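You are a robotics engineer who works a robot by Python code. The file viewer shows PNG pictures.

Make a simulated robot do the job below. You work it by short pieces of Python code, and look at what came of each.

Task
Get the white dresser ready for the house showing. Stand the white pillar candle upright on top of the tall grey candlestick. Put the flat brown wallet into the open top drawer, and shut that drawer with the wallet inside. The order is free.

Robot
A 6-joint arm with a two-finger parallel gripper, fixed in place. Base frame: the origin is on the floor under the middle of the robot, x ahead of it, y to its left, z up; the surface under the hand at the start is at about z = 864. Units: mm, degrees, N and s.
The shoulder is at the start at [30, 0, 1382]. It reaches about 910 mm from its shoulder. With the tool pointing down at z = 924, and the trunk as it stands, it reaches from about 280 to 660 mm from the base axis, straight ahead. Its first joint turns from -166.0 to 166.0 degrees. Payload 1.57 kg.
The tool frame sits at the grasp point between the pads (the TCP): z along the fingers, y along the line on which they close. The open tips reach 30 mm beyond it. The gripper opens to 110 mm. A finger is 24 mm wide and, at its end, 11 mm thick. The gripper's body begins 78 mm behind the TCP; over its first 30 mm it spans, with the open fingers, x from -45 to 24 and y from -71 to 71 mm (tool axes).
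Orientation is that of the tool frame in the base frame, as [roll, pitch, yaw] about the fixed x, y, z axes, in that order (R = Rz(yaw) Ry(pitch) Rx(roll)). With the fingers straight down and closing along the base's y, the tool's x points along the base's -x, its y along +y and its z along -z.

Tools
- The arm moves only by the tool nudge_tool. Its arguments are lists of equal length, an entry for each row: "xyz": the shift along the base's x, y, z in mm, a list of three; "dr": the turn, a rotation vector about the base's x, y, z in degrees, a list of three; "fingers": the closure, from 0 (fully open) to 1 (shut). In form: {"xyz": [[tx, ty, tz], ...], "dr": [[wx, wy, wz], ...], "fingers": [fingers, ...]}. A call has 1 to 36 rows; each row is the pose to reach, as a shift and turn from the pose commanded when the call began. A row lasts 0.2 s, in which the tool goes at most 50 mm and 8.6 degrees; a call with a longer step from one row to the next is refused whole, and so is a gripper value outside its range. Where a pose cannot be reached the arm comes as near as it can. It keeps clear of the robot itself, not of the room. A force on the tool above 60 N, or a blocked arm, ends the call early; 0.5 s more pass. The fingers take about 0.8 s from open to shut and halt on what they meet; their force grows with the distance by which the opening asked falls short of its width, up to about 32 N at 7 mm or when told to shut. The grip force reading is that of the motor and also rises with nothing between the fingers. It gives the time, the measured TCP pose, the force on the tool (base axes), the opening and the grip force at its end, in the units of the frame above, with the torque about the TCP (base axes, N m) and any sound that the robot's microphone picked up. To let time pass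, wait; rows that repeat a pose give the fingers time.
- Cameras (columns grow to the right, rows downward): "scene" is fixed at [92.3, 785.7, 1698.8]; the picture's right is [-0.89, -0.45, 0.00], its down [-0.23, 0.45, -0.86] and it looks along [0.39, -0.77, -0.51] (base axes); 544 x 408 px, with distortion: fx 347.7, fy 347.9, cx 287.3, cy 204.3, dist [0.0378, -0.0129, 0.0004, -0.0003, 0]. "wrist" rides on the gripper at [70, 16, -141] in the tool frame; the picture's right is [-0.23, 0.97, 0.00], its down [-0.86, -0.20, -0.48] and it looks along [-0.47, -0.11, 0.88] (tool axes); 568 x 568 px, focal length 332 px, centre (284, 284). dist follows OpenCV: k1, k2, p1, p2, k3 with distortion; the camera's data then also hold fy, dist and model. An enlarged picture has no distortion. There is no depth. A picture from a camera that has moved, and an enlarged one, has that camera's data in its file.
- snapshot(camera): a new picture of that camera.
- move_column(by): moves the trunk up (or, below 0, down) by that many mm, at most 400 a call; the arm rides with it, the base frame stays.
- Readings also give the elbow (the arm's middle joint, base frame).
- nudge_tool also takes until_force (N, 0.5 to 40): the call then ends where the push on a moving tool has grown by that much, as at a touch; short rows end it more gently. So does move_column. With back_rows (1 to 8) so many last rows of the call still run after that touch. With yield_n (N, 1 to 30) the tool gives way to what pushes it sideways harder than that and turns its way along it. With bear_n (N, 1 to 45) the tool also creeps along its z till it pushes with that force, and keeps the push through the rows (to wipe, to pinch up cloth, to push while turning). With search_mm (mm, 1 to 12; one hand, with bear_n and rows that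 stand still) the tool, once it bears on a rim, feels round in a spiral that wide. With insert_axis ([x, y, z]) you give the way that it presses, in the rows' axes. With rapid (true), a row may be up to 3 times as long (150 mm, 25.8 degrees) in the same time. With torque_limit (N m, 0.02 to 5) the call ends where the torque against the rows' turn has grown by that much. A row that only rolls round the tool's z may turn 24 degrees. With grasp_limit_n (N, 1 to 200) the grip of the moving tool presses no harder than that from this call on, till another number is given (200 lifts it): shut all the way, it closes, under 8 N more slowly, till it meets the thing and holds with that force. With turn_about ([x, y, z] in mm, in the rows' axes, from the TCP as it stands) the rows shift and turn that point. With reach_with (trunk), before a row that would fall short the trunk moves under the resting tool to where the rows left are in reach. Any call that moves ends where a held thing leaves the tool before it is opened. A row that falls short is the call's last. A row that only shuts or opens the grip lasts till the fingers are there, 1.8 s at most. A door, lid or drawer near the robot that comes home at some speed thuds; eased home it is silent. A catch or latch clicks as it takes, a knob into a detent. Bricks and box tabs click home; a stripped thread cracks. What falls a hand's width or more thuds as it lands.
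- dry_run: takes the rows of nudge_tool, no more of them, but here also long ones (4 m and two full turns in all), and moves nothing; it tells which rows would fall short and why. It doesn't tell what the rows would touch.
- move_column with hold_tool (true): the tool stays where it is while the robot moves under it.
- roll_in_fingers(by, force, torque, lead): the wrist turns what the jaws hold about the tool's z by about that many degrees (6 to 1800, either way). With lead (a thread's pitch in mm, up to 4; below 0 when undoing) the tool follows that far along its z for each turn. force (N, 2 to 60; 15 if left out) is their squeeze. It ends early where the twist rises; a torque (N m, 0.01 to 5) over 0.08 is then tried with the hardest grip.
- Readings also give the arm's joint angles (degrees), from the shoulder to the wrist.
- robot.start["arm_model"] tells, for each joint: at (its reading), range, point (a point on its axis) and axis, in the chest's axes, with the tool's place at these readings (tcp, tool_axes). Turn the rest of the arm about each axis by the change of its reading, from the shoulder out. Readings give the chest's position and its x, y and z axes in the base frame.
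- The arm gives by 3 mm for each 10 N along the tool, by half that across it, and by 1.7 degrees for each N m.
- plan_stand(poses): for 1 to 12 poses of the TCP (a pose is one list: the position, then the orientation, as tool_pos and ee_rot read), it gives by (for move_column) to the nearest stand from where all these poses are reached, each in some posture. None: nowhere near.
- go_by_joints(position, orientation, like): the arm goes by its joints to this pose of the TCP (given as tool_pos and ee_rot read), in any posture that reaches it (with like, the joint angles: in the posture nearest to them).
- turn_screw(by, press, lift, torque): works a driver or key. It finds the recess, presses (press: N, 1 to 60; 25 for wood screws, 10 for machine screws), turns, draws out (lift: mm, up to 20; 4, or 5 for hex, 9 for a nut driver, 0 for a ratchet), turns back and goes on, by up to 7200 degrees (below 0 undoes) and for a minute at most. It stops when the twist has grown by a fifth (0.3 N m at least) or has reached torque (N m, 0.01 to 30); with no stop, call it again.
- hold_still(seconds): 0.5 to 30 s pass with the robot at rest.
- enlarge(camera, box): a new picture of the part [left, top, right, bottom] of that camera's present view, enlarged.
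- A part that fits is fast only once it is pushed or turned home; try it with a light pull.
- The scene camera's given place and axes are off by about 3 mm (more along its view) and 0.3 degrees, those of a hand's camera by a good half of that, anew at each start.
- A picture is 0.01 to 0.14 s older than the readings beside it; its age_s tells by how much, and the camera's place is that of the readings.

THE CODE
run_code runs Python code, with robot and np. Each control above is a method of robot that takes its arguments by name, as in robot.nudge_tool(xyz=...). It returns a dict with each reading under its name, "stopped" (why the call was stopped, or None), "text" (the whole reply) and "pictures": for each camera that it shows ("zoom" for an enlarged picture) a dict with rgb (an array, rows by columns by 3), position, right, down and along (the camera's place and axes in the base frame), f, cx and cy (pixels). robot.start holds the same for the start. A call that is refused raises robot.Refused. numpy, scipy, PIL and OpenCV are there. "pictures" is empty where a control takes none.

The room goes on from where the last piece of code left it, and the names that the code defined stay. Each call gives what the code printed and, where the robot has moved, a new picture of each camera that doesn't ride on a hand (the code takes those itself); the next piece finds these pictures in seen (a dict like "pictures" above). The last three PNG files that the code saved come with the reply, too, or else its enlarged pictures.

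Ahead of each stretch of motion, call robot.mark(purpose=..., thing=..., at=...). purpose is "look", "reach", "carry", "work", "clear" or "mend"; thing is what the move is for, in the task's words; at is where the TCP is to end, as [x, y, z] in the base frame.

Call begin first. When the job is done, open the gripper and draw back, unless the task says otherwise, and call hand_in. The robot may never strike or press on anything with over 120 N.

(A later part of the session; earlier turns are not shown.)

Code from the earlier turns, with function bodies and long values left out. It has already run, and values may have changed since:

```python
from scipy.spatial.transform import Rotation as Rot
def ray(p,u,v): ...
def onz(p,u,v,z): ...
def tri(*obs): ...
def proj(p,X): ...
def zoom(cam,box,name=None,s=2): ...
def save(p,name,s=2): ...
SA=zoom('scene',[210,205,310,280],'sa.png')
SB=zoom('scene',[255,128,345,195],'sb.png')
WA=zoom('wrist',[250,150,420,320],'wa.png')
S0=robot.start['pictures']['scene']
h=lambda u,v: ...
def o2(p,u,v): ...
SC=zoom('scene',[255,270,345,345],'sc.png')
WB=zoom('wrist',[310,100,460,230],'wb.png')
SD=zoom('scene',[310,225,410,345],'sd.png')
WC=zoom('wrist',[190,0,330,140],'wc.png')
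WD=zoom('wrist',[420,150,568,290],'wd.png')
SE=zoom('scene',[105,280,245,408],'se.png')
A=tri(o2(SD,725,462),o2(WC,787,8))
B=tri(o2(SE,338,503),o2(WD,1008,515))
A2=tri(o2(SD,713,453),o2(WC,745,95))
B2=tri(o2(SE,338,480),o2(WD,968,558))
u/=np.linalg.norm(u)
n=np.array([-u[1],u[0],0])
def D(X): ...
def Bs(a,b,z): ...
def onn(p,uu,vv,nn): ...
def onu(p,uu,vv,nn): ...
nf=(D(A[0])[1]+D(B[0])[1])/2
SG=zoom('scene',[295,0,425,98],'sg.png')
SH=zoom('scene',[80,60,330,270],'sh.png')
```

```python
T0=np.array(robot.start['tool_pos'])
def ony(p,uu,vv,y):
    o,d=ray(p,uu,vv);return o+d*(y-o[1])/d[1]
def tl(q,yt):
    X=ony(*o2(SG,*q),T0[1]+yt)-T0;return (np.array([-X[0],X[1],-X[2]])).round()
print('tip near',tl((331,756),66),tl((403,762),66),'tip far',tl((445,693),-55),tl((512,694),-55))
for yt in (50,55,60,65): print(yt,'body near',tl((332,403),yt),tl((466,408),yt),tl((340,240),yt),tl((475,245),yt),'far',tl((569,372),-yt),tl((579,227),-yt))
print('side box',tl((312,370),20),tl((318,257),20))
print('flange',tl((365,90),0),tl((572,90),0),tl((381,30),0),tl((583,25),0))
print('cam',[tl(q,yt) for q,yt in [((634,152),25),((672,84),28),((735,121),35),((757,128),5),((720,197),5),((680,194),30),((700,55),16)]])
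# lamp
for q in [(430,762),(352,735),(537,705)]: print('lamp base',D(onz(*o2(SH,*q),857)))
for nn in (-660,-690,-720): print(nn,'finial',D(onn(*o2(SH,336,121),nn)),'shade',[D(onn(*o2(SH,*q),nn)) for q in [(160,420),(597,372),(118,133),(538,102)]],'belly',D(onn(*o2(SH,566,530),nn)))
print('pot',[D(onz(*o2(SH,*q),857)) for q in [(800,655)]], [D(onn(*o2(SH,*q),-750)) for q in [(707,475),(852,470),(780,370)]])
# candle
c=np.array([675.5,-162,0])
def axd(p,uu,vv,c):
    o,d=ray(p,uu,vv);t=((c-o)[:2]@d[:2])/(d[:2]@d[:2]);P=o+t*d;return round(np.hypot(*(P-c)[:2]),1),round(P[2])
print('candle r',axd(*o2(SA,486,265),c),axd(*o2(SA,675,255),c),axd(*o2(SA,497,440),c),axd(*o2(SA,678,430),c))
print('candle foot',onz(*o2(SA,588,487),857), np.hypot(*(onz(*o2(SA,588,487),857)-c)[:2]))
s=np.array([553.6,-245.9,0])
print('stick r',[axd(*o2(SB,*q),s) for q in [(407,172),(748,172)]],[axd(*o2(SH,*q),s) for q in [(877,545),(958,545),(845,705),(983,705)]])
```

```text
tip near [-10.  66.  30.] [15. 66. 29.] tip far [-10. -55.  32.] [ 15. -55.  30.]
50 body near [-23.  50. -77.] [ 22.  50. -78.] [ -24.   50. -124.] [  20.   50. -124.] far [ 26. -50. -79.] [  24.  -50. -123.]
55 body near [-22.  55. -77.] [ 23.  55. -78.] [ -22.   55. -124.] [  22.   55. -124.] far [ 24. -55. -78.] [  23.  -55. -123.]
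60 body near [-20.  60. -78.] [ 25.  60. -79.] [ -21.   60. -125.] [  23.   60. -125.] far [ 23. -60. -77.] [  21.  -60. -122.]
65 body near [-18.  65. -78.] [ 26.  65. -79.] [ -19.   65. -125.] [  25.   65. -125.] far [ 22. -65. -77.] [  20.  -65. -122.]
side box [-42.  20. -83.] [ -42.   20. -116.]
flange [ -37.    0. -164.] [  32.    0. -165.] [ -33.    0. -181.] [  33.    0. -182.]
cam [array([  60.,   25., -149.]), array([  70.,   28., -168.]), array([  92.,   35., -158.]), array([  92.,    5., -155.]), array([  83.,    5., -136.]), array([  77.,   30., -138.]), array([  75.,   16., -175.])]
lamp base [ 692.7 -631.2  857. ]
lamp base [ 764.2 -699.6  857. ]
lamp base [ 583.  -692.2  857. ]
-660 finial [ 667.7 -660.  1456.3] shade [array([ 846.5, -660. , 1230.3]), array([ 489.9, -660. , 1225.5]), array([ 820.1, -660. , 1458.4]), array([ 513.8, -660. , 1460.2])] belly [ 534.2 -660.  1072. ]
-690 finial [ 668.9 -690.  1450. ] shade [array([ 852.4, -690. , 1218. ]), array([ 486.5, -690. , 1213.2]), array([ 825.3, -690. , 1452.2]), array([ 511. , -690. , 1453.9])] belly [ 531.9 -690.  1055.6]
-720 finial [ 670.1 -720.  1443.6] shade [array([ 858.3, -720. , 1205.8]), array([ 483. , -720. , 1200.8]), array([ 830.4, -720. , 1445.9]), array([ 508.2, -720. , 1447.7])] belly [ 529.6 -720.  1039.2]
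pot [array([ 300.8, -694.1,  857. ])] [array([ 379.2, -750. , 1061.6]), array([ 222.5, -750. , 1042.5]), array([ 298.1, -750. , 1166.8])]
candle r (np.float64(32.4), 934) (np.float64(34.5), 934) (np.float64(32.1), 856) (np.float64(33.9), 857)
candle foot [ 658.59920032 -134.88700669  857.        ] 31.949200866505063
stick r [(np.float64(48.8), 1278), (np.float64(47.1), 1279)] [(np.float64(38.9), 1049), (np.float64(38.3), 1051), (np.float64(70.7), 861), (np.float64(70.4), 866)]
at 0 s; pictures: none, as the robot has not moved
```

```python
from scipy.optimize import least_squares
AM=robot.start['arm_model'];JA=np.array(AM['at']);JP=np.array(AM['point']);JX=np.array(AM['axis']);JR=np.array(AM['range'])
IDX=[0,1,3,4,5,6]
def fk(q,cz):
    R=np.eye(3);t=np.zeros(3);pts={};axs={}
    for i in IDX:
        pts[i]=R@JP[i]+t+[0,0,cz];axs[i]=R@JX[i]
        Ri=Rot.from_rotvec(JX[i]/np.linalg.norm(JX[i])*np.radians(q[i]-JA[i])).as_matrix()
        t=R@(JP[i]-Ri@JP[i])+t;R=R@Ri
    return R@np.array(AM['tcp'])+t+[0,0,cz],R@np.array(AM['tool_axes']).T,pts,axs
def ik(P,Rm,cz,q0):
    def f(x):
        q=np.zeros(7);q[IDX]=x;p,R,_,_=fk(q,cz)
        return np.r_[p-P,Rot.from_matrix(R@Rm.T).as_rotvec()*300]
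    lo,hi=JR[IDX,0],JR[IDX,1]
    r=least_squares(f,np.clip(np.array(q0)[IDX],lo+.01,hi-.01),bounds=(lo,hi));q=np.zeros(7);q[IDX]=r.x
    return q,np.linalg.norm(r.fun)
K=np.array([0,0,1.])
def ori(az,tilt,cam):
    # az: horizontal direction of the lean (deg from +u toward +n); cam=+1 camera on the upper side
    hd=np.cos(np.radians(az))*u+np.sin(np.radians(az))*n;t=np.radians(tilt)
    z=np.sin(t)*hd-np.cos(t)*K;x=cam*(np.cos(t)*hd+np.sin(t)*K);return np.c_[x,np.cross(z,x),z]
def eul(Rm): return Rot.from_matrix(Rm).as_euler('xyz',degrees=True)
def Rof(e): return Rot.from_euler('xyz',e,degrees=True).as_matrix()
R0=Rof(robot.start['ee_rot'])
def follow(keys,q,cz0,N=8,pr=True):
    p,R,_,_=fk(q,cz0)
    for name,P,Rm,cz in keys:
        rv=Rot.from_matrix(Rm@R.T).as_rotvec();worst=0
        for k in range(1,N+1):
            s=k/N;q,e=ik(p+(P-p)*s,Rot.from_rotvec(rv*s).as_matrix()@R,cz0+(cz-cz0)*s,q);worst=max(worst,e)
        p,R,cz0=P,Rm,cz
        _,_,pts,axs=fk(q,cz)
        if pr: print(f'{name:10s}',q.round(0),'err',round(worst,1),'elb',D(pts[3]).round(),'wr',D(pts[5]).round(),'j6',(D(axs[5]*100)/100).round(2))
    return q
cz=1120
for cam,c2 in ((-1,-1),(1,1)):
    print(cam,c2)
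    follow([('pre',Bs(440,-480,1250),ori(0,15,cam),1382),('down',Bs(440,-480,1000),ori(0,15,cam),cz),('wallet',Bs(480,-531,892),ori(0,15,cam),cz),('out',Bs(400,-380,930),ori(0,15,cam),cz),
    ('over',Bs(140,-361,900),ori(0,15,cam),cz),('in',Bs(140,-361,671),ori(0,15,cam),cz),('up',Bs(140,-361,880),ori(0,15,cam),cz),
    ('front',Bs(400,-210,760),ori(-90,40,c2),cz),('shut',Bs(400,-435,760),ori(-90,40,c2),cz),('precandle',Bs(362,-450,960),ori(-90,45,c2),cz),('candle',Bs(362,-593,905),ori(-90,45,c2),cz),
    ('lift',Bs(362,-560,1350),ori(-90,45,c2),cz),('top',Bs(216,-566,1326),ori(-90,45,c2),cz)],JA,1382)
```

```text
-1 -1
pre        [  7.  48.   0.  67.  -4.  66. -77.] err 0.0 elb [ 192. -241. 1586.] wr [ 377. -480. 1485.] j6 [ 0.94  0.19 -0.26]
down       [  7.  47.   0.  67.  -5.  68. -77.] err 0.0 elb [ 190. -239. 1328.] wr [ 377. -480. 1235.] j6 [ 0.95  0.19 -0.26]
wallet     [  7.  70.   0.  40.  -7.  72. -78.] err 0.0 elb [ 227. -286. 1201.] wr [ 417. -531. 1127.] j6 [ 0.95  0.18 -0.26]
out        [  3.  37.   0. 100.  10.  40. -75.] err 0.0 elb [ 177. -198. 1372.] wr [ 337. -380. 1165.] j6 [ 0.94  0.23 -0.27]
over       [  36.   26.    0.  130.   29.   29. -122.] err 0.0 elb [  51. -204. 1411.] wr [  77. -361. 1135.] j6 [ 0.84 -0.45 -0.29]
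in         [  35.   66.    0.  114.   83.   17. -172.] err 18.3 elb [  76. -345. 1226.] wr [  82. -382.  909.] j6 [ 0.24 -0.83 -0.5 ]
up         [  36.   30.    0.  130.   35.   26. -126.] err 14.0 elb [  54. -220. 1400.] wr [  77. -361. 1115.] j6 [ 0.81 -0.51 -0.3 ]
front      [ -12.   65.    0.  141.  164.   78. -161.] err 181.8 elb [ 294. -201. 1232.] wr [ 206. -144.  930.] j6 [-0.46 -0.69 -0.55]
shut       [-11.  64.   0.  98.  89. -38. -18.] err 176.0 elb [ 290. -204. 1236.] wr [ 400. -279.  946.] j6 [ 0.82 -0.53 -0.21]
precandle  [ -8.  35.   0. 113. 102. -40. -39.] err 0.0 elb [ 202. -158. 1380.] wr [ 362. -278. 1132.] j6 [ 0.68 -0.74  0.03]
candle     [  4.  53.   0.  88. 102. -32. -56.] err 0.0 elb [ 213. -246. 1298.] wr [ 362. -421. 1077.] j6 [ 0.49 -0.86  0.15]
lift       [   0.   25.    0.   57.  164.  -75. -108.] err 27.8 elb [ 146. -148. 1416.] wr [ 362. -369. 1497.] j6 [-0.27 -0.91  0.31]
top        [  15.   10.    0.   81.  164.  -58. -122.] err 25.4 elb [  68. -105. 1452.] wr [ 225. -381. 1480.] j6 [-0.47 -0.85  0.23]
1 1
pre        [  7.  48.   0.  67.  -4.  66. 103.] err 0.0 elb [ 192. -241. 1586.] wr [ 377. -480. 1485.] j6 [ 0.94  0.19 -0.26]
down       [  7.  47.   0.  67.  -5.  68. 103.] err 0.0 elb [ 190. -239. 1328.] wr [ 377. -480. 1235.] j6 [ 0.95  0.19 -0.26]
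wallet     [  7.  70.   0.  40.  -7.  72. 102.] err 0.0 elb [ 227. -286. 1201.] wr [ 417. -531. 1127.] j6 [ 0.95  0.18 -0.26]
out        [  3.  37.   0. 100.  10.  40. 105.] err 0.0 elb [ 177. -198. 1372.] wr [ 337. -380. 1165.] j6 [ 0.94  0.23 -0.27]
over       [ 36.  26.   0. 130.  29.  29.  58.] err 0.0 elb [  51. -204. 1411.] wr [  77. -361. 1135.] j6 [ 0.84 -0.45 -0.29]
in         [ 36.  66.   0. 117. 108.  19. -18.] err 0.0 elb [  74. -346. 1224.] wr [  77. -361.  906.] j6 [-0.14 -0.82 -0.55]
up         [ 36.  30.   0. 130.  35.  26.  54.] err 0.0 elb [  54. -220. 1400.] wr [  77. -361. 1115.] j6 [ 0.81 -0.51 -0.3 ]
front      [-12.  65.   0. 141. 164.  78.  19.] err 181.8 elb [ 294. -201. 1232.] wr [ 206. -144.  930.] j6 [-0.46 -0.69 -0.55]
shut       [-11.  64.   0.  98.  89. -38. 162.] err 176.0 elb [ 290. -204. 1236.] wr [ 400. -279.  946.] j6 [ 0.82 -0.53 -0.21]
precandle  [ -8.  35.   0. 113. 102. -40. 141.] err 0.0 elb [ 202. -158. 1380.] wr [ 362. -278. 1132.] j6 [ 0.68 -0.74  0.03]
candle     [  4.  53.   0.  88. 102. -32. 124.] err 0.0 elb [ 213. -246. 1298.] wr [ 362. -421. 1077.] j6 [ 0.49 -0.86  0.15]
lift       [  0.  25.   0.  57. 164. -75.  72.] err 27.8 elb [ 146. -148. 1416.] wr [ 362. -369. 1497.] j6 [-0.27 -0.91  0.31]
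top        [ 15.  10.   0.  81. 164. -58.  58.] err 25.4 elb [  68. -105. 1452.] wr [ 225. -381. 1480.] j6 [-0.47 -0.85  0.23]
at 0 s; pictures: none, as the robot has not moved
```

```python
print('case',[D(onz(*o2(SE,*q),655)) for q in [(598,280),(865,310),(640,237),(760,358)]],D(onz(*o2(WB,850,795),660)))
print('inner wall',[D(onz(*o2(*q),z)) for z in (770,785) for q in [(WC,760,175),(WD,895,560),(WC,745,110),(WD,933,548)]])
print('floor corner',[D(onz(*o2(*q),z)) for z in (630,640) for q in [(WC,762,278),(WD,650,447),(SD,385,268),(SD,540,492),(SE,428,160),(SE,428,450)]])
print('side top',[D(onu(*o2(*q),uu)) for q,uu in [((SD,525,235),8),((SD,700,453),8),((SE,352,470),807),((SE,357,178),807)]])
print('rail',[D(onn(*o2(*q),nn)) for nn in (-450,-458) for q in [(SD,560,220),(SD,560,203),(SE,331,177),(SE,323,157)]])
for cz in (1060,1020):
  for cam,tl_ in ((-1,15),(-1,8),(1,15)):
    print(cz,cam,tl_)
    follow([('pre',Bs(440,-490,1350),ori(0,15,cam),1382),('down',Bs(440,-490,1350-1382+cz),ori(0,15,cam),cz),('wallet',Bs(480,-531,892),ori(0,15,cam),cz),('out',Bs(400,-380,930),ori(0,15,cam),cz),
    ('over',Bs(150,-361,900),ori(0,tl_,cam),cz),('in',Bs(150,-361,671),ori(0,tl_,cam),cz)],JA,1382,N=5)
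```

```text
case [array([ 705.3, -482.8,  655. ]), array([ 562.5, -413. ,  655. ]), array([ 679.4, -507.6,  655. ]), array([ 623.6, -398.6,  655. ])] [ 558.  -397.9  660. ]
inner wall [array([   6.5, -282.5,  770. ]), array([ 814.3, -284.3,  770. ]), array([  -3.7, -273.2,  770. ]), array([ 822.1, -274.4,  770. ]), array([   7.9, -284.7,  785. ]), array([ 801.8, -286.5,  785. ]), array([  -2.2, -275.6,  785. ]), array([ 809.4, -276.7,  785. ])]
floor corner [array([   7.6, -283. ,  630. ]), array([ 808.2, -285.2,  630. ]), array([   7.2, -633.4,  630. ]), array([   7. , -415.5,  630. ]), array([ 801.6, -636.3,  630. ]), array([ 804.1, -415.8,  630. ]), array([   8.4, -284.3,  640. ]), array([ 801.1, -286.4,  640. ]), array([  12.9, -622.9,  640. ]), array([  12.7, -407. ,  640. ]), array([ 800. , -625.8,  640. ]), array([ 802.4, -407.4,  640. ])]
side top [array([   8. , -466.7,  789.8]), array([   8. , -275.7,  793.3]), array([ 807. , -267. ,  805.6]), array([ 807. , -448.7,  807. ])]
rail [array([  -3.4, -450. ,  811.1]), array([  -1.8, -450. ,  824. ]), array([ 819.1, -450. ,  810.4]), array([ 820. , -450. ,  825.1]), array([  -8.7, -458. ,  803.5]), array([  -7.1, -458. ,  816.5]), array([ 820.7, -458. ,  802.8]), array([ 821.7, -458. ,  817.7])]
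1060 -1 15
pre        [  8.  45.   0.  53. -13.  86. -81.] err 0.0 elb [ 184. -236. 1597.] wr [ 377. -490. 1585.] j6 [ 0.96  0.14 -0.26]
down       [  8.  45.   0.  53. -13.  86. -81.] err 0.0 elb [ 184. -236. 1275.] wr [ 377. -490. 1263.] j6 [ 0.96  0.14 -0.26]
wallet     [  7.  66.   0.  37. -10.  80. -79.] err 0.0 elb [ 223. -281. 1165.] wr [ 417. -531. 1127.] j6 [ 0.95  0.17 -0.26]
out        [  3.  31.   0.  98.   4.  49. -73.] err 0.0 elb [ 159. -178. 1335.] wr [ 337. -380. 1165.] j6 [ 0.93  0.25 -0.27]
over       [  34.   17.    0.  128.   17.   40. -112.] err 0.0 elb [  47. -157. 1376.] wr [  87. -361. 1135.] j6 [ 0.91 -0.32 -0.28]
in         [  34.   56.    0.  122.   85.   17. -172.] err 6.0 elb [  80. -320. 1223.] wr [  89. -368.  907.] j6 [ 0.24 -0.85 -0.47]
1060 -1 8
pre        [  8.  45.   0.  53. -13.  86. -81.] err 0.0 elb [ 184. -236. 1597.] wr [ 377. -490. 1585.] j6 [ 0.96  0.14 -0.26]
down       [  8.  45.   0.  53. -13.  86. -81.] err 0.0 elb [ 184. -236. 1275.] wr [ 377. -490. 1263.] j6 [ 0.96  0.14 -0.26]
wallet     [  7.  66.   0.  37. -10.  80. -79.] err 0.0 elb [ 223. -281. 1165.] wr [ 417. -531. 1127.] j6 [ 0.95  0.17 -0.26]
out        [  3.  31.   0.  98.   4.  49. -73.] err 0.0 elb [ 159. -178. 1335.] wr [ 337. -380. 1165.] j6 [ 0.93  0.25 -0.27]
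over       [ 29.  17.   0. 127.   3.  40. -96.] err 0.0 elb [  58. -154. 1376.] wr [ 116. -361. 1141.] j6 [ 0.92 -0.09 -0.38]
in         [  29.   55.    0.  122.   85.    9. -164.] err 0.0 elb [ 102. -312. 1226.] wr [ 116. -361.  912.] j6 [ 0.31 -0.83 -0.46]
1060 1 15
pre        [  8.  45.   0.  53. -13.  86.  99.] err 0.0 elb [ 184. -236. 1597.] wr [ 377. -490. 1585.] j6 [ 0.96  0.14 -0.26]
down       [  8.  45.   0.  53. -13.  86.  99.] err 0.0 elb [ 184. -236. 1275.] wr [ 377. -490. 1263.] j6 [ 0.96  0.14 -0.26]
wallet     [  7.  66.   0.  37. -10.  80. 101.] err 0.0 elb [ 223. -281. 1165.] wr [ 417. -531. 1127.] j6 [ 0.95  0.17 -0.26]
out        [  3.  31.   0.  98.   4.  49. 107.] err 0.0 elb [ 159. -178. 1335.] wr [ 337. -380. 1165.] j6 [ 0.93  0.25 -0.27]
over       [ 34.  17.   0. 128.  17.  40.  68.] err 0.0 elb [  47. -157. 1376.] wr [  87. -361. 1135.] j6 [ 0.91 -0.32 -0.28]
in         [ 34.  56.   0. 123.  93.  17.  -1.] err 0.0 elb [  79. -320. 1222.] wr [  87. -361.  906.] j6 [ 0.12 -0.87 -0.49]
1020 -1 15
pre        [  8.  45.   0.  53. -13.  86. -81.] err 0.0 elb [ 184. -236. 1597.] wr [ 377. -490. 1585.] j6 [ 0.96  0.14 -0.26]
down       [  8.  45.   0.  53. -13.  86. -81.] err 0.0 elb [ 184. -236. 1235.] wr [ 377. -490. 1223.] j6 [ 0.96  0.14 -0.26]
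wallet     [  7.  65.   0.  32. -13.  88. -80.] err 0.0 elb [ 222. -279. 1132.] wr [ 417. -531. 1127.] j6 [ 0.95  0.15 -0.26]
out        [  3.  28.   0.  95.   0.  56. -73.] err 0.0 elb [ 148. -166. 1306.] wr [ 337. -380. 1165.] j6 [ 0.93  0.26 -0.27]
over       [  34.   12.    0.  126.   10.   48. -109.] err 0.0 elb [  42. -128. 1348.] wr [  87. -361. 1135.] j6 [ 0.92 -0.28 -0.27]
in         [  34.   49.    0.  126.   78.   17. -165.] err 0.0 elb [  75. -299. 1218.] wr [  87. -361.  906.] j6 [ 0.34 -0.84 -0.43]
1020 -1 8
pre        [  8.  45.   0.  53. -13.  86. -81.] err 0.0 elb [ 184. -236. 1597.] wr [ 377. -490. 1585.] j6 [ 0.96  0.14 -0.26]
down       [  8.  45.   0.  53. -13.  86. -81.] err 0.0 elb [ 184. -236. 1235.] wr [ 377. -490. 1223.] j6 [ 0.96  0.14 -0.26]
wallet     [  7.  65.   0.  32. -13.  88. -80.] err 0.0 elb [ 222. -279. 1132.] wr [ 417. -531. 1127.] j6 [ 0.95  0.15 -0.26]
out        [  3.  28.   0.  95.   0.  56. -73.] err 0.0 elb [ 148. -166. 1306.] wr [ 337. -380. 1165.] j6 [ 0.93  0.26 -0.27]
over       [ 29.  12.   0. 124.  -1.  48. -96.] err 0.0 elb [  51. -127. 1347.] wr [ 116. -361. 1141.] j6 [ 0.92 -0.08 -0.38]
in         [  29.   48.    0.  125.   57.   10. -136.] err 0.0 elb [  96. -291. 1222.] wr [ 116. -361.  912.] j6 [ 0.66 -0.63 -0.41]
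1020 1 15
pre        [  8.  45.   0.  53. -13.  86.  99.] err 0.0 elb [ 184. -236. 1597.] wr [ 377. -490. 1585.] j6 [ 0.96  0.14 -0.26]
down       [  8.  45.   0.  53. -13.  86.  99.] err 0.0 elb [ 184. -236. 1235.] wr [ 377. -490. 1223.] j6 [ 0.96  0.14 -0.26]
wallet     [  7.  65.   0.  32. -13.  88. 100.] err 0.0 elb [ 222. -279. 1132.] wr [ 417. -531. 1127.] j6 [ 0.95  0.15 -0.26]
out        [  3.  28.   0.  95.   0.  56. 107.] err 0.0 elb [ 148. -166. 1306.] wr [ 337. -380. 1165.] j6 [ 0.93  0.26 -0.27]
over       [ 34.  12.   0. 126.  10.  48.  71.] err 0.0 elb [  42. -128. 1348.] wr [  87. -361. 1135.] j6 [ 0.92 -0.28 -0.27]
in         [ 34.  49.   0. 126.  78.  17.  15.] err 0.0 elb [  75. -299. 1218.] wr [  87. -361.  906.] j6 [ 0.34 -0.84 -0.43]
at 0 s; pictures: none, as the robot has not moved
```

```python
from scipy.interpolate import PchipInterpolator, CubicSpline
from scipy.spatial.transform import RotationSpline
ST=dict(P=np.array(robot.start['tool_pos'],float),R=R0.copy(),f=0.0,q=JA.copy(),cz=1381.8,last=robot.start)
def path(wps,v=40,w=7.5,ease=True,P0=None,Rs=None,f0=None,N=None):
    Ps=[ST['P'] if P0 is None else P0]+[np.array(x[0],float) for x in wps];Rm=[ST['R'] if Rs is None else Rs]+[x[1] for x in wps];F=[ST['f'] if f0 is None else f0]+[x[2] for x in wps]
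    t=[0]
    for i in range(1,len(Ps)):
        t.append(t[-1]+max(np.linalg.norm(Ps[i]-Ps[i-1])/v,np.degrees(Rot.from_matrix(Rm[i]@Rm[i-1].T).magnitude())/w,0.3))
    t=np.array(t);Q=np.array([[p@u,p@n,p[2]] for p in Ps])
    ps=PchipInterpolator(t,Q);fs=PchipInterpolator(t,F);rs=RotationSpline(t,Rot.from_matrix(np.array(Rm)))
    tt=np.linspace(0,t[-1],600);pp=ps(tt);rr=rs(tt)
    ds=np.maximum(np.linalg.norm(np.diff(pp,axis=0),axis=1)/v,np.degrees((rr[1:]*rr[:-1].inv()).magnitude())/w)+1e-6
    s=np.r_[0,np.cumsum(ds)];L=s[-1]
    M=N or max(1,int(np.ceil(L+(2 if ease else 0))))
    wgt=np.ones(M)
    if ease and M>=4: wgt[0]=wgt[-1]=0.33;wgt[1]=wgt[-2]=0.67
    tk=np.interp(np.cumsum(wgt)/wgt.sum()*L,s,tt)
    return [(Bs(*ps(x)),rs(x).as_matrix(),float(np.clip(fs(x),0,1))) for x in tk]
def rows(pl):
    return dict(xyz=[(p-ST['P']).round(2).tolist() for p,_,_ in pl],dr=[np.degrees(Rot.from_matrix(R@ST['R'].T).as_rotvec()).round(3).tolist() for _,R,_ in pl],fingers=[round(f,3) for _,_,f in pl])
def sim(pl,q=None,cz=None,every=3):
    q=ST['q'] if q is None else q;cz=cz or ST['cz'];mx=0
    for i,(p,R,f) in enumerate(pl):
        q2,e=ik(p,R,cz,q);mx=max(mx,np.abs(q2-q).max());q=q2
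        if i%every==0 or i==len(pl)-1 or e>1:
            _,_,pts,axs=fk(q,cz);print(i,D(p).round(),q.round(),'e',round(e,1),'elb',D(pts[3]).round(),'wr',D(pts[5]).round())
    print('rows',len(pl),'max joint step',round(mx,1));return q
def upd(r):
    ST['last']=r;ST['q']=np.array(r['joint angles']);ST['cz']=r['chest position'][2]
    print('t',r['time'],'stopped',r['stopped'],'tcp',D(r['tool_pos']),'cmd',D(ST['P']),'rot err',np.degrees(Rot.from_matrix(Rof(r['ee_rot'])@ST['R'].T).as_rotvec()).round(1),'F',D(r['force']),'w',r['width'],r['finger_force'],'q',r['joint angles'],'cz',ST['cz'])
    ex=[l for l in r['text'].split('\n') if not l.startswith(('time','tool_pos','ee_rot','force:','wrist_torque','width','finger_force','joint angles','elbow','trunk travel','chest'))]
    if ex: print(ex)
def go(pl,**kw):
    r=robot.nudge_tool(**rows(pl),**kw)
    if r['stopped']: ST['P']=np.array(r['tool_pos'],float);ST['R']=Rof(r['ee_rot'])
    else: ST['P']=pl[-1][0].copy();ST['R']=pl[-1][1].copy()
    ST['f']=pl[-1][2];upd(r);return r
RW=ori(0,15,1)
pl=path([(Bs(435,-485,1350),RW,0)])
sim(pl);print(robot.dry_run(**rows(pl))['text'])
robot.mark(purpose='reach',thing='flat brown wallet',at=Bs(480,-531,892).tolist())
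r=go(pl)
W1=robot.snapshot(camera='wrist')['pictures']['wrist'];save(W1,'w1.png')
SJ=zoom('scene',[150,0,400,190],'sj.png')
```

```text
0 [ 130. -468. 1499.] [ 31.  19.   0.  69. -37. 113. -66.] e 0.0 elb [  55. -163. 1695.] wr [ 129. -470. 1742.]
3 [ 173. -471. 1478.] [ 27.  23.   0.  68. -34. 112. -43.] e 0.0 elb [  71. -179. 1685.] wr [ 166. -481. 1720.]
6 [ 222. -473. 1454.] [ 24.  27.   0.  66. -30. 110. -17.] e 0.0 elb [  89. -195. 1672.] wr [ 205. -491. 1696.]
9 [ 271. -476. 1430.] [ 20.  31.   0.  64. -25. 105.  10.] e 0.0 elb [ 108. -208. 1659.] wr [ 242. -497. 1670.]
12 [ 320. -479. 1406.] [ 17.  34.   0.  62. -20. 100.  36.] e 0.0 elb [ 127. -218. 1645.] wr [ 278. -498. 1644.]
15 [ 370. -481. 1382.] [ 13.  38.   0.  61. -15.  93.  63.] e 0.0 elb [ 148. -224. 1630.] wr [ 316. -495. 1619.]
18 [ 419. -484. 1358.] [  9.  42.   0.  58. -12.  86.  90.] e 0.0 elb [ 171. -230. 1612.] wr [ 358. -488. 1593.]
20 [ 435. -485. 1350.] [  8.  44.   0.  57. -12.  84. 100.] e 0.0 elb [ 180. -231. 1605.] wr [ 372. -485. 1585.]
rows 21 max joint step 9.1
every row is in reach
t 4.7 stopped None tcp [ 435.2 -485.3 1351.1] cmd [ 435. -485. 1350.] rot err [-0.3  0.1 -0.1] F [-0.1  0.2 -0.1] w 109.6 0.0 q [7.8, 43.7, 0.0, 56.2, -12.2, 84.7, 99.6] cz 1381.8
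["joints allow a turn about the tool's z of: [70.0, -270.0]"]
at 5 s; pictures: scene, w1.png, sj.png
```

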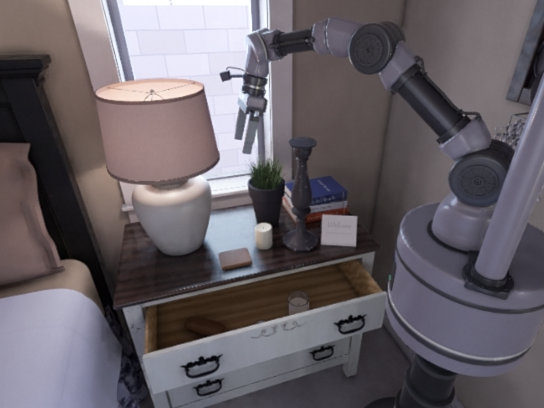

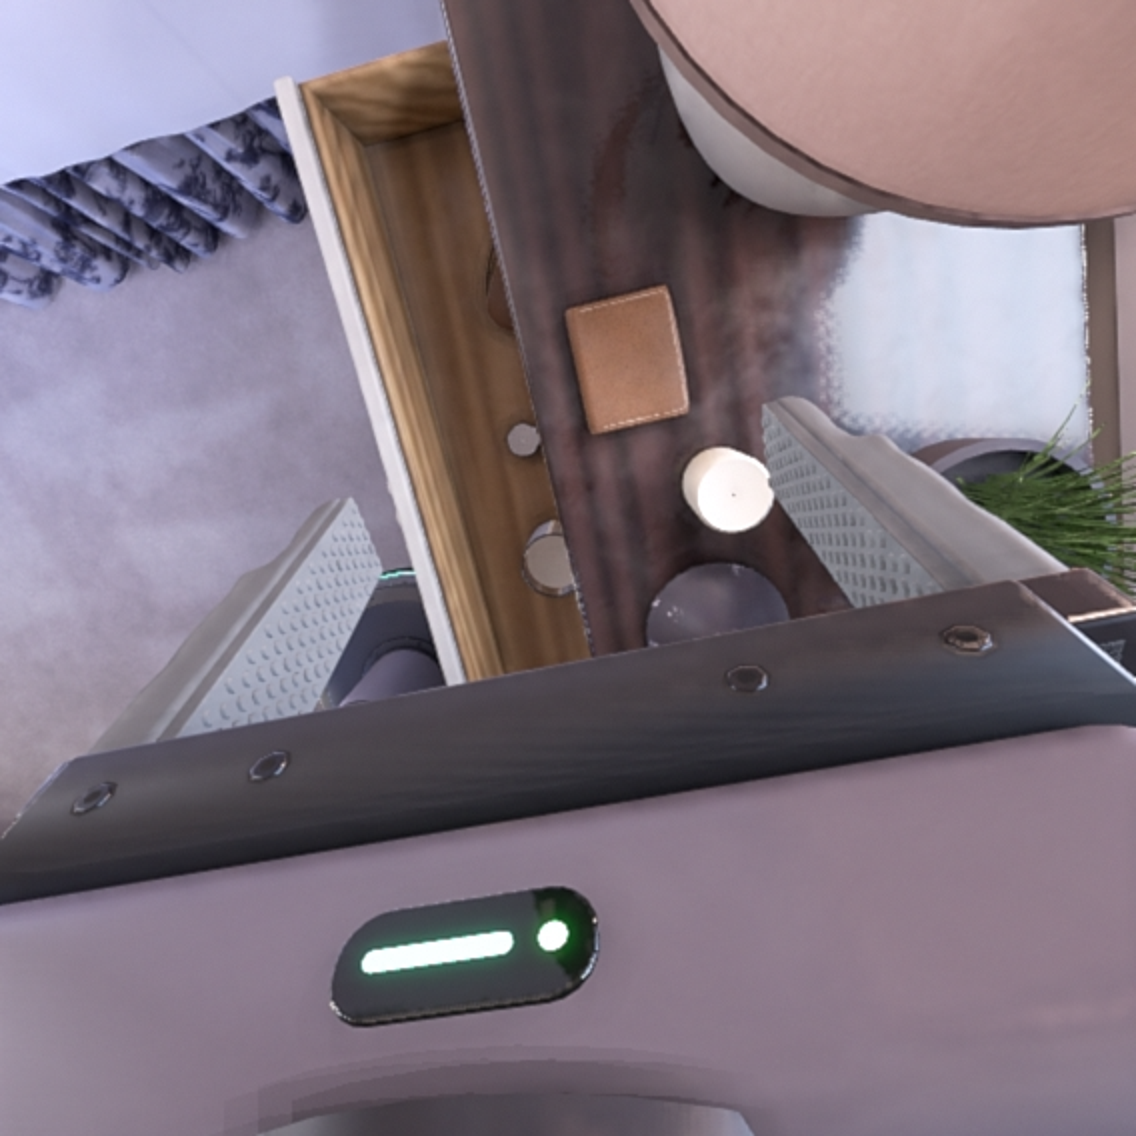

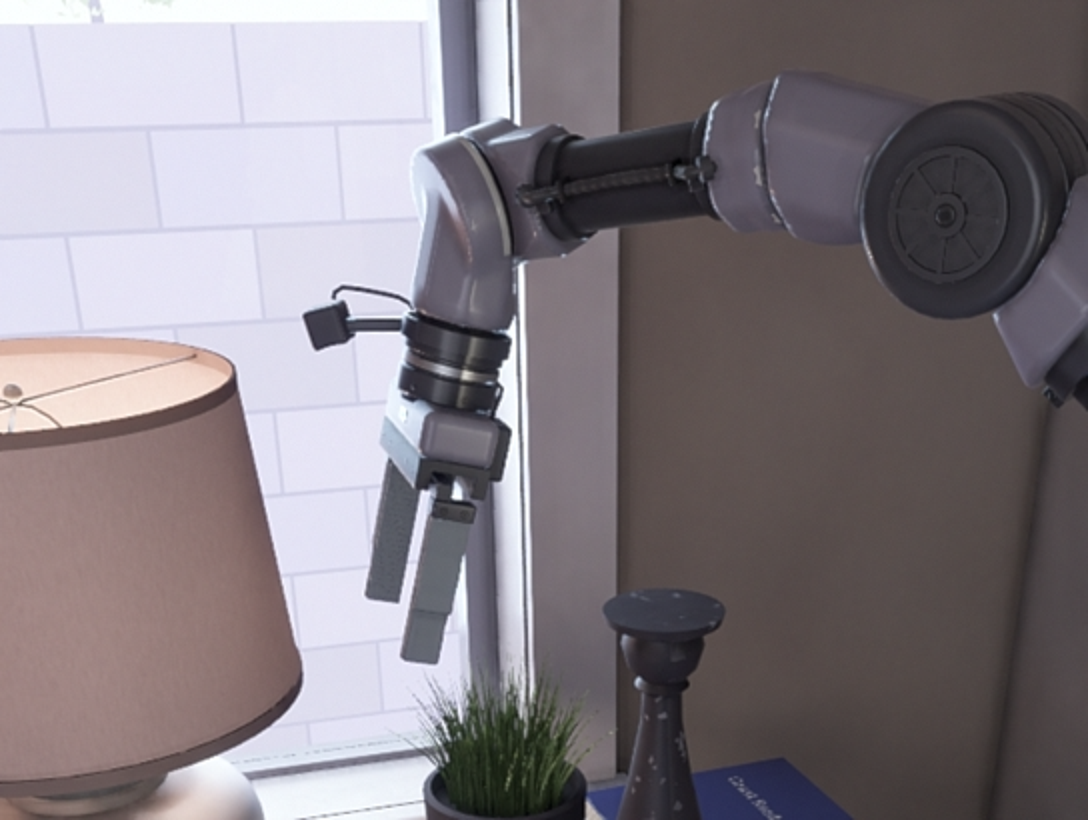

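```python
print('wallet',[D(onz(*o2(W1,*q),874)) for q in [(566,310),(667,285),(690,412),(591,435)]],'wick',D(onz(*o2(W1,734,495),940)))
print('shade',[D(onz(*o2(W1,*q),1208)) for q in [(630,0),(760,150),(880,210),(1030,228)]])
r=robot.move_column(by=-340)
ST['P']=ST['P']+[0,0,r['chest position'][2]-ST['cz']];upd(r)
W2=robot.snapshot(camera='wrist')['pictures']['wrist'];save(W2,'w2.png')
SK=zoom('scene',[170,140,350,290],'sk.png')
```

```text
wallet [array([ 550.4, -483.6,  874. ]), array([ 550.2, -574.9,  874. ]), array([ 438.6, -575. ,  874. ]), array([ 438.3, -482. ,  874. ])] wick [ 366.2 -591.2  940. ]
shade [array([ 607.6, -541.8, 1208. ]), array([ 545.8, -581.2, 1208. ]), array([ 513.5, -623.7, 1208. ]), array([ 493.3, -679.3, 1208. ])]
t 9.4 stopped None tcp [ 434.3 -487.4 1012.2] cmd [ 435.  -485.  1009.9] rot err [-0.3  0.   0. ] F [0.  1.  0.3] w 109.6 0.0 q [7.8, 43.7, 0.0, 56.0, -12.3, 84.9, 99.4] cz 1041.7
at 9 s; pictures: scene, w2.png, sk.png
```

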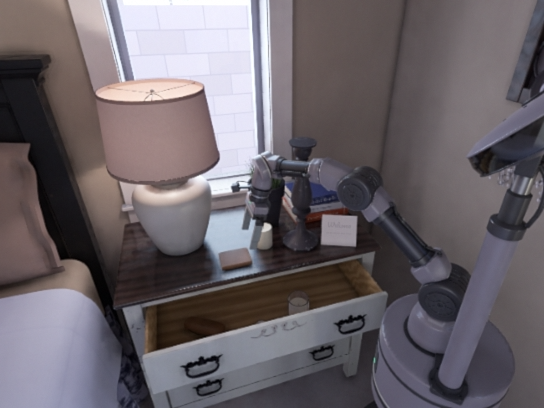

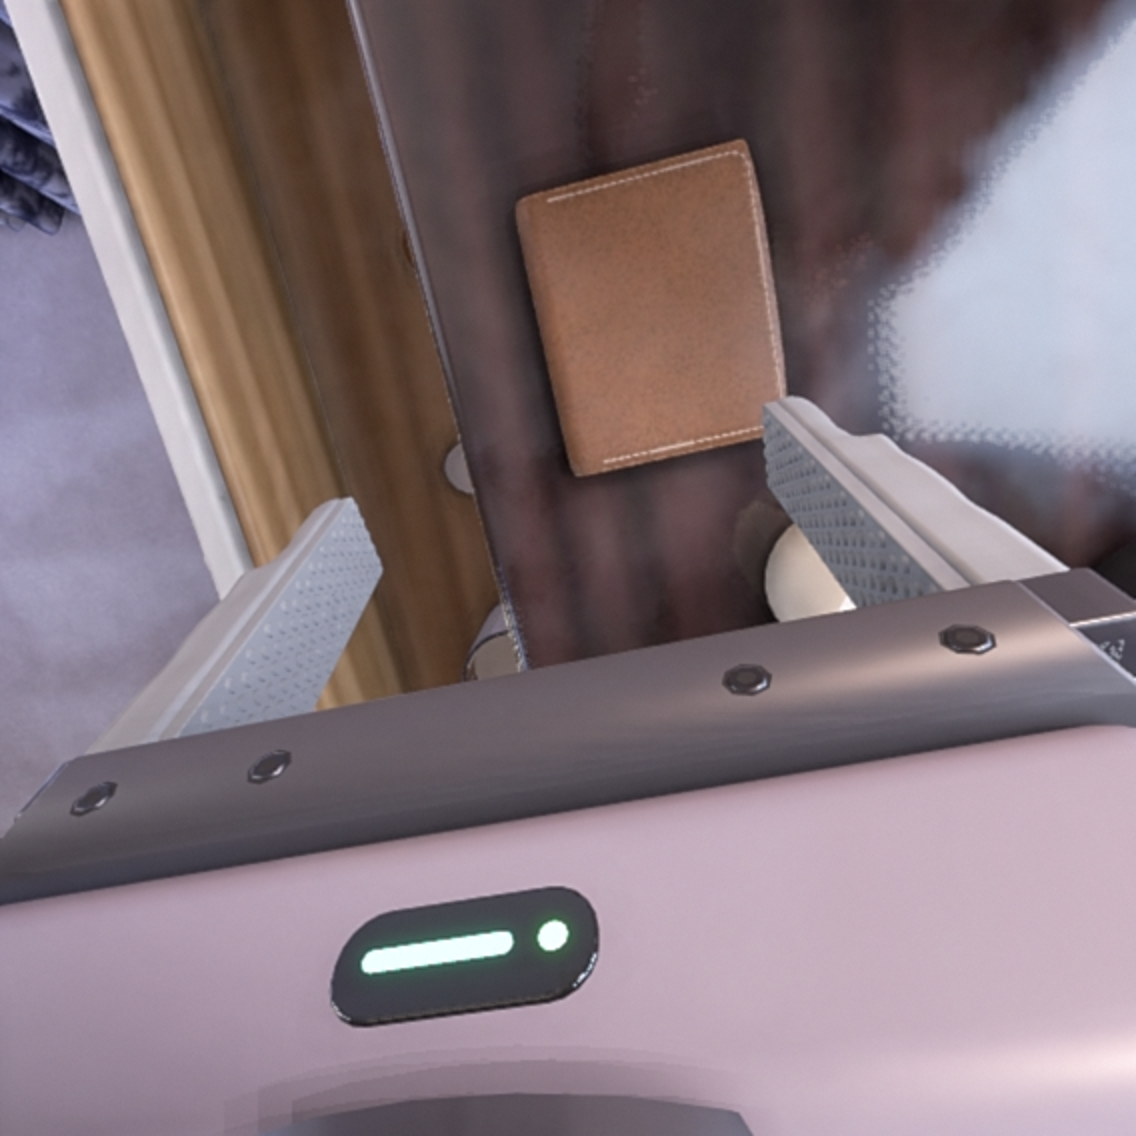

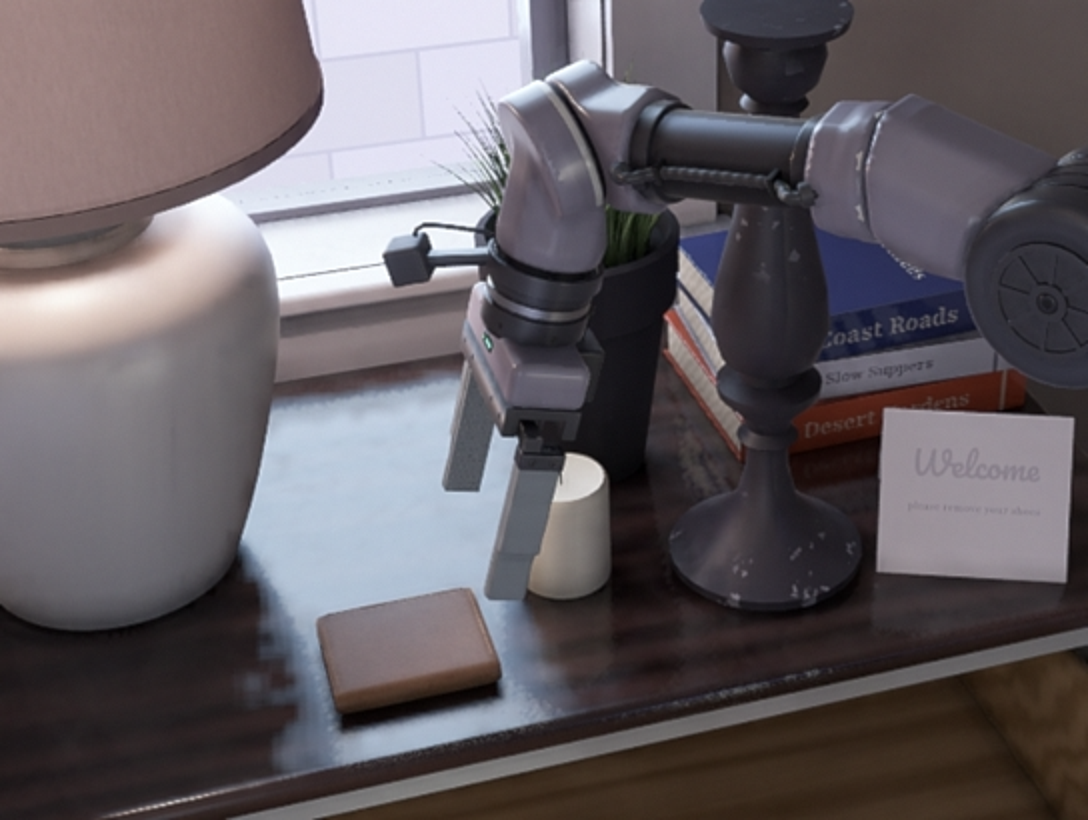

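```python
for z in (868,874):
    print(z,'wallet',[D(onz(*o2(W2,*q),z)) for q in [(514,200),(747,138),(786,395),(576,479),(541,340)]])
print(tri(o2(W2,745,140),o2(SA,93,526),o2(WA,1010,805)),D(tri(o2(W2,745,140),o2(SA,93,526))[0]))
print('edge',[D(onz(*o2(W2,*q),850)) for q in [(348,0),(460,440),(520,670)]])
print('front',[D(onz(*o2(W2,*q),797)) for q in [(5,0),(218,595),(37,0),(250,565)]])
# scene camera against the fingertips
Pm=np.array(ST['last']['tool_pos']);Rm=Rof(ST['last']['ee_rot'])
for t_ in [(12,-66,30),(-12,-66,30),(12,55,30),(-12,55,30)]: print(t_,(proj(SK,Pm+Rm@np.array(t_))*2).round())
for t_ in [(12,-55,30),(-12,-55,30),(12,55,30),(-12,55,30)]: print(t_,(proj(W2,Pm+Rm@np.array(t_))*2).round())
```

```text
868 wallet [array([ 551.5, -483.7,  868. ]), array([ 551.6, -579.3,  868. ]), array([ 450.4, -580.3,  868. ]), array([ 434.2, -484.1,  868. ]), array([ 495.8, -482.1,  868. ])]
874 wallet [array([ 549.7, -484.1,  874. ]), array([ 549.9, -577.7,  874. ]), array([ 450.7, -578.8,  874. ]), array([ 434.9, -484.5,  874. ]), array([ 495.1, -482.6,  874. ])]
(array([791.9, -19.3, 874.4]), [4.4, 3.1, 1.4]) [ 545.4 -575.2  875. ]
edge [array([ 645.3, -433. ,  850. ]), array([ 462.2, -432.8,  850. ]), array([ 342.3, -433.4,  850. ])]
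front [array([ 717.3, -253.8,  797. ]), array([ 404.5, -253.8,  797. ]), array([ 713.3, -269.7,  797. ]), array([ 418.1, -279.4,  797. ])]
(12, -66, 30) [[483. 593.]]
(-12, -66, 30) [[521. 594.]]
(12, 55, 30) [[442. 485.]]
(-12, 55, 30) [[477. 486.]]
(12, -55, 30) [[364. 499.]]
(-12, -55, 30) [[393. 572.]]
(12, 55, 30) [[758. 412.]]
(-12, 55, 30) [[765. 494.]]
at 9 s; pictures: none, as the robot has not moved
```

```python
pl=path([(Bs(468,-526,950),RW,0),(Bs(477,-529.5,911),RW,0)],v=30)
sim(pl,every=10);print(robot.dry_run(**rows(pl))['text'])
robot.mark(purpose='reach',thing='flat brown wallet',at=Bs(482,-530.5,892).tolist())
r=go(pl)
W3=robot.snapshot(camera='wrist')['pictures']['wrist'];save(W3,'w3.png')
SL=zoom('scene',[200,215,290,282],'sl.png')
```

```text
0 [ 439. -490. 1006.] [  8.  45.   0.  54. -12.  85.  99.] e 0.0 elb [ 184. -236. 1257.] wr [ 376. -491. 1240.]
6 [ 477. -530.  911.] [  7.  64.   0.  36. -12.  85. 100.] e 0.0 elb [ 219. -278. 1161.] wr [ 414. -530. 1146.]
rows 7 max joint step 6.9
every row is in reach
t 11.1 stopped None tcp [ 477.2 -531.5  915.3] cmd [ 477.  -529.5  911. ] rot err [-0.1  0.1  0.2] F [-0.4 -0.6  0.6] w 109.6 0.0 q [7.3, 63.8, 0.0, 34.9, -12.7, 86.1, 99.6] cz 1041.7
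["joints allow a turn about the tool's z of: [70.0, -270.0]"]
at 11 s; pictures: scene, w3.png, sl.png
```

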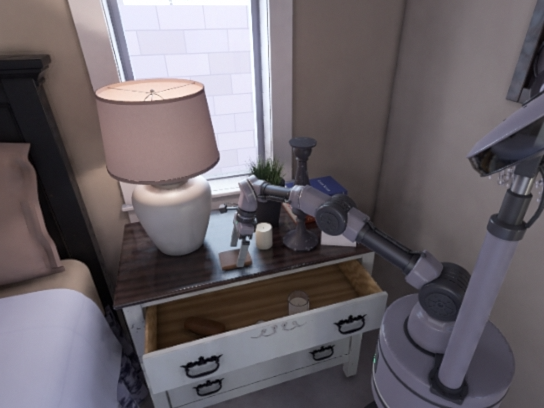

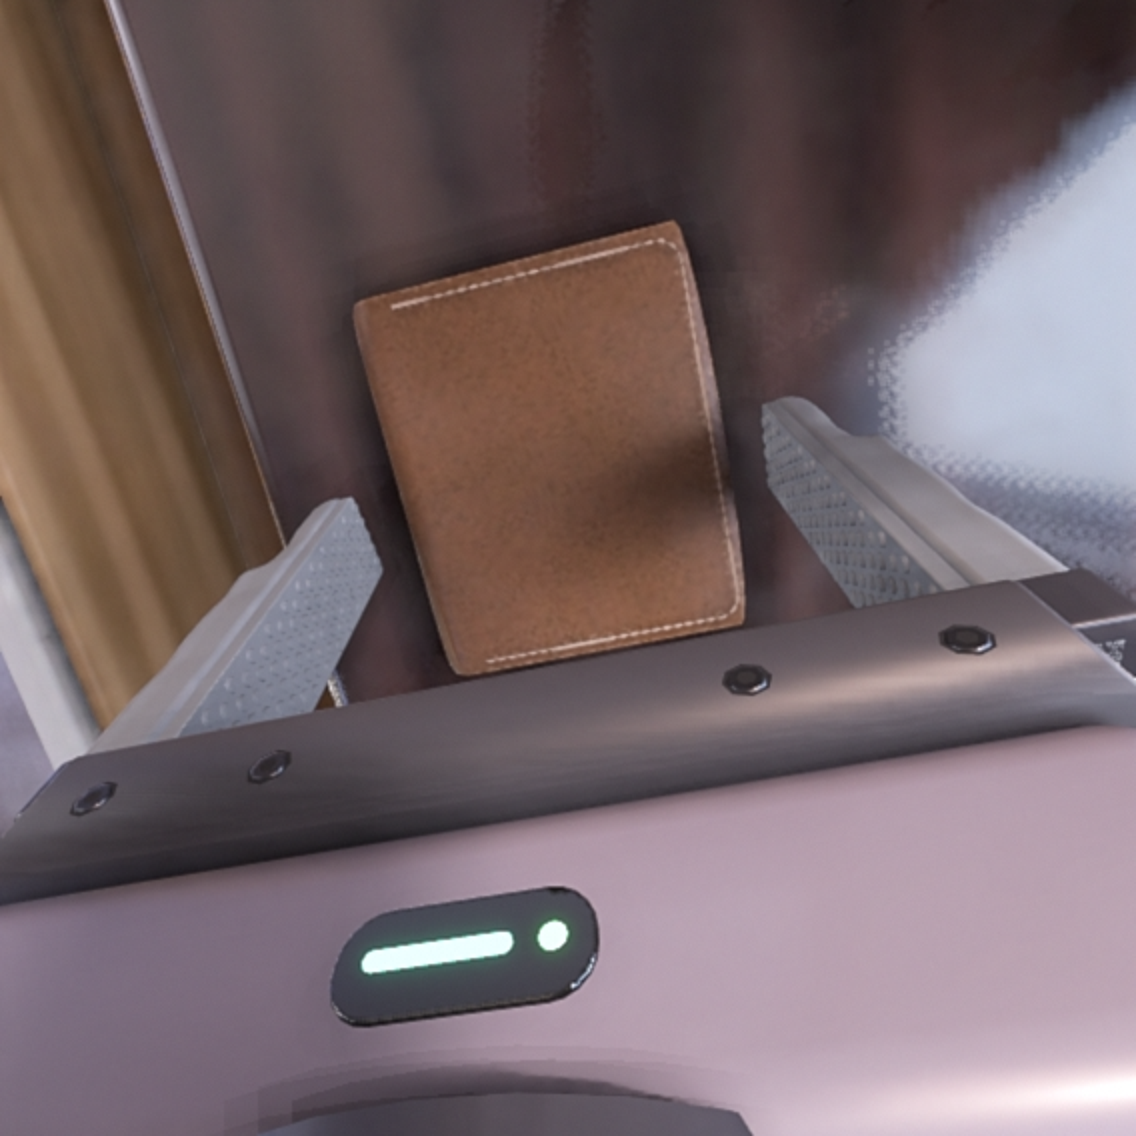

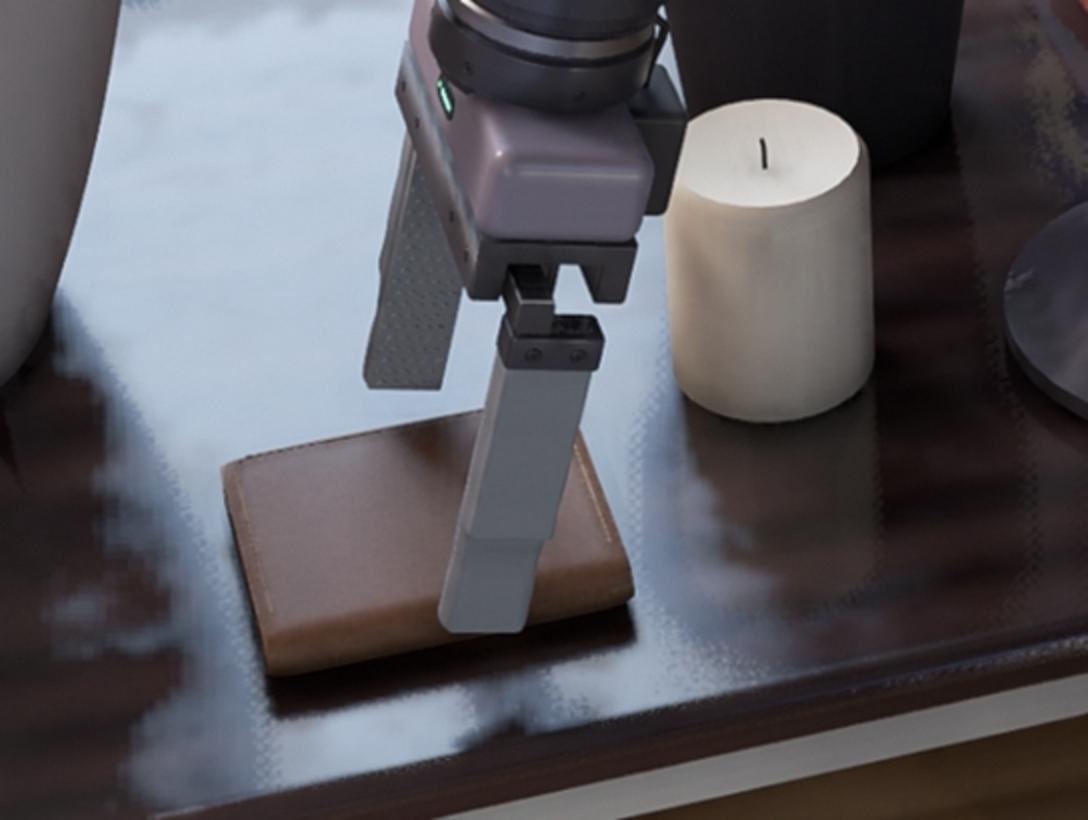

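```python
for z in (868,874): print(z,[D(onz(*o2(W3,*q),z)) for q in [(353,303),(677,220),(745,624),(458,676),(402,505),(727,460)]])
for a,b,c_ in [((392,307),(548,200),None),((487,661),(603,461),None),((672,243),(741,153),None)]:
    X,e=tri(o2(W3,*a),o2(W2,*b));print(D(X),e)
X,e=tri(o2(W3,392,307),o2(SL,272,612));print(D(X),e)
Pm=np.array(ST['last']['tool_pos']);Rm=Rof(ST['last']['ee_rot'])
for t_ in [(12,-66,30),(-12,-66,30),(12,55,30),(-12,55,30)]: print(t_,(proj(SL,Pm+Rm@np.array(t_))*2).round())
```

```text
868 [array([ 549.9, -482.2,  868. ]), array([ 549.9, -576.7,  868. ]), array([ 431. , -576.5,  868. ]), array([ 431.7, -482.5,  868. ]), array([ 490.2, -479.9,  868. ]), array([ 482.6, -579.4,  868. ])]
874 [array([ 548.6, -484.1,  874. ]), array([ 548.6, -575.9,  874. ]), array([ 433.2, -575.7,  874. ]), array([ 434. , -484.4,  874. ]), array([ 490.7, -481.9,  874. ]), array([ 483.3, -578.4,  874. ])]
[ 543.  -497.8  885.8] [0.3, 0.3]
[ 441.1 -498.   885.2] [0.1, 0.1]
[ 540.9 -571.4  888.8] [0.4, 0.4]
[ 541.8 -495.5  878.6] [2.4, 2.4]
(12, -66, 30) [[433. 615.]]
(-12, -66, 30) [[513. 615.]]
(12, 55, 30) [[358. 374.]]
(-12, 55, 30) [[432. 375.]]
at 11 s; pictures: none, as the robot has not moved
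```

```python
POSE={'0':(T0,R0),'1':(Bs(435.2,-485.3,1351.1),Rot.from_rotvec(np.radians([-.3,.1,-.1])).as_matrix()@RW),'2':(Bs(434.3,-487.4,1012.2),Rot.from_rotvec(np.radians([-.3,0,0])).as_matrix()@RW),'3':(Pm,Rm)}
TOOLOBS=[(SG,'0',(0,66,30),(367,762)),(SG,'0',(0,-55,30),(479,695)),(SJ,'1',(0,-66,30),(420,663)),(SJ,'1',(0,55,30),(382,601)),(SK,'2',(0,-66,30),(505,599)),(SK,'2',(0,55,30),(461,491)),(SL,'3',(0,-66,30),(483,632)),(SL,'3',(0,55,30),(403,389))]
FE={'wick':[(SA,579,258),(WA,628,682),(W1,734,495),(SL,765,168)],
'spot1':[(SB,612,131),(WA,207,963)],'spot2':[(SB,724,159),(WA,200,782)],'spot3':[(SB,630,191),(WA,406,805)],'plate':[(SB,577,172),(WA,380,896)],
'card1':[(SD,516,148),(WC,432,890)],'card2':[(SD,278,134),(WA,203,105)],'wax':[(SC,527,388),(WB,287,405)],
'st1':[(W3,392,307),(W2,548,200),(SL,272,612),(W1,580,311)],'st2':[(W3,487,661),(W2,603,461),(SL,623,552),(W1,602,428)],
'wbl':[(W3,676,223),(W2,745,140),(SA,93,526),(WA,1010,805),(W1,667,286)],'wbr':[(W3,743,622),(SA,400,465),(WA,783,664),(W1,689,412)],
'tea':[(WB,605,596),(W1,523,439),(SC,112,585)],'dl':[(SE,338,503),(WD,1008,515),(W1,275,80)],'dli':[(SE,338,480),(WD,968,558),(W1,292,77)]}
def fix(p,x=None):
    x=CAL if x is None else x
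    q=dict(p);M=np.c_[p['right'],p['down'],p['along']]
    c=x[:6] if abs(p['position'][1]-785.7)<1 else x[6:12]
    q['position']=np.array(p['position'])+M@c[:3];M=M@Rot.from_rotvec(np.radians(c[3:])).as_matrix()
    q['right'],q['down'],q['along']=M.T;return q
def rd(p,uu,vv,X):
    o,d=ray(p,uu/2-.25,vv/2-.25);return (X-o)-d*((X-o)@d)
def solve():
    global CAL,PT
    names=list(FE);X0=np.array([tri(*[o2(*o) for o in FE[k]])[0] for k in names])
    def res(x):
        out=[x[:3]/[2.5,2.5,4],x[3:6]/.25,x[6:9]/1.5,x[9:12]/.15]
        for p,k,t_,px in TOOLOBS: out.append(rd(fix(p,x),*px,POSE[k][0]+POSE[k][1]@np.array(t_))/1.0)
        for k,X in zip(names,x[12:].reshape(-1,3)):
            for p,a,b in FE[k]: out.append(rd(fix(p,x),a,b,X)/1.0)
        return np.concatenate(out)
    r=least_squares(res,np.r_[np.zeros(12),X0.ravel()],loss='soft_l1');CAL=r.x[:12];PT=dict(zip(names,r.x[12:].reshape(-1,3)))
    print(CAL.round(2))
    for k in names: print(k,D(PT[k]),[round(float(np.linalg.norm(rd(fix(p),a,b,PT[k]))),1) for p,a,b in FE[k]])
    print([round(float(np.linalg.norm(rd(fix(p),*px,POSE[k][0]+POSE[k][1]@np.array(t_)))),1) for p,k,t_,px in TOOLOBS])
solve()
```

```text
[-0.45  0.04  3.74  0.14 -0.08  0.11  0.35  0.94  2.29 -0.24  0.21 -0.02]
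wick [ 363.6 -592.8  939.9] [0.3, 3.2, 1.0, 0.4]
spot1 [ 197.6 -595.1 1280.1] [0.1, 0.1]
spot2 [ 176.2 -562.9 1280.5] [0.1, 0.1]
spot3 [ 210.7 -547.1 1280.7] [0.0, 0.0]
plate [ 218.3 -566.4 1279.9] [0.9, 0.9]
card1 [  25.3 -467.9  861.7] [0.2, 0.2]
card2 [ 149.3 -522.1  862.6] [0.4, 0.4]
wax [ 285.3 -403.4  692.1] [0.3, 0.3]
st1 [ 540.9 -497.5  882.1] [0.2, 0.5, 0.3, 0.9]
st2 [ 436.8 -496.7  877.9] [0.1, 2.0, 1.3, 2.8]
wbl [ 544.3 -574.6  880.2] [0.3, 0.5, 1.3, 1.1, 0.1]
wbr [ 435.1 -574.7  879.2] [0.7, 0.7, 0.4, 0.3]
tea [ 436.4 -393.5  658.6] [1.8, 2.1, 0.8]
dl [ 814.6 -260.8  801.5] [0.4, 1.3, 0.7]
dli [ 815.7 -276.5  798.8] [0.3, 1.1, 1.0]
[0.7, 0.8, 0.4, 0.9, 0.8, 1.2, 0.9, 0.4]
at 11 s; pictures: none, as the robot has not moved
```

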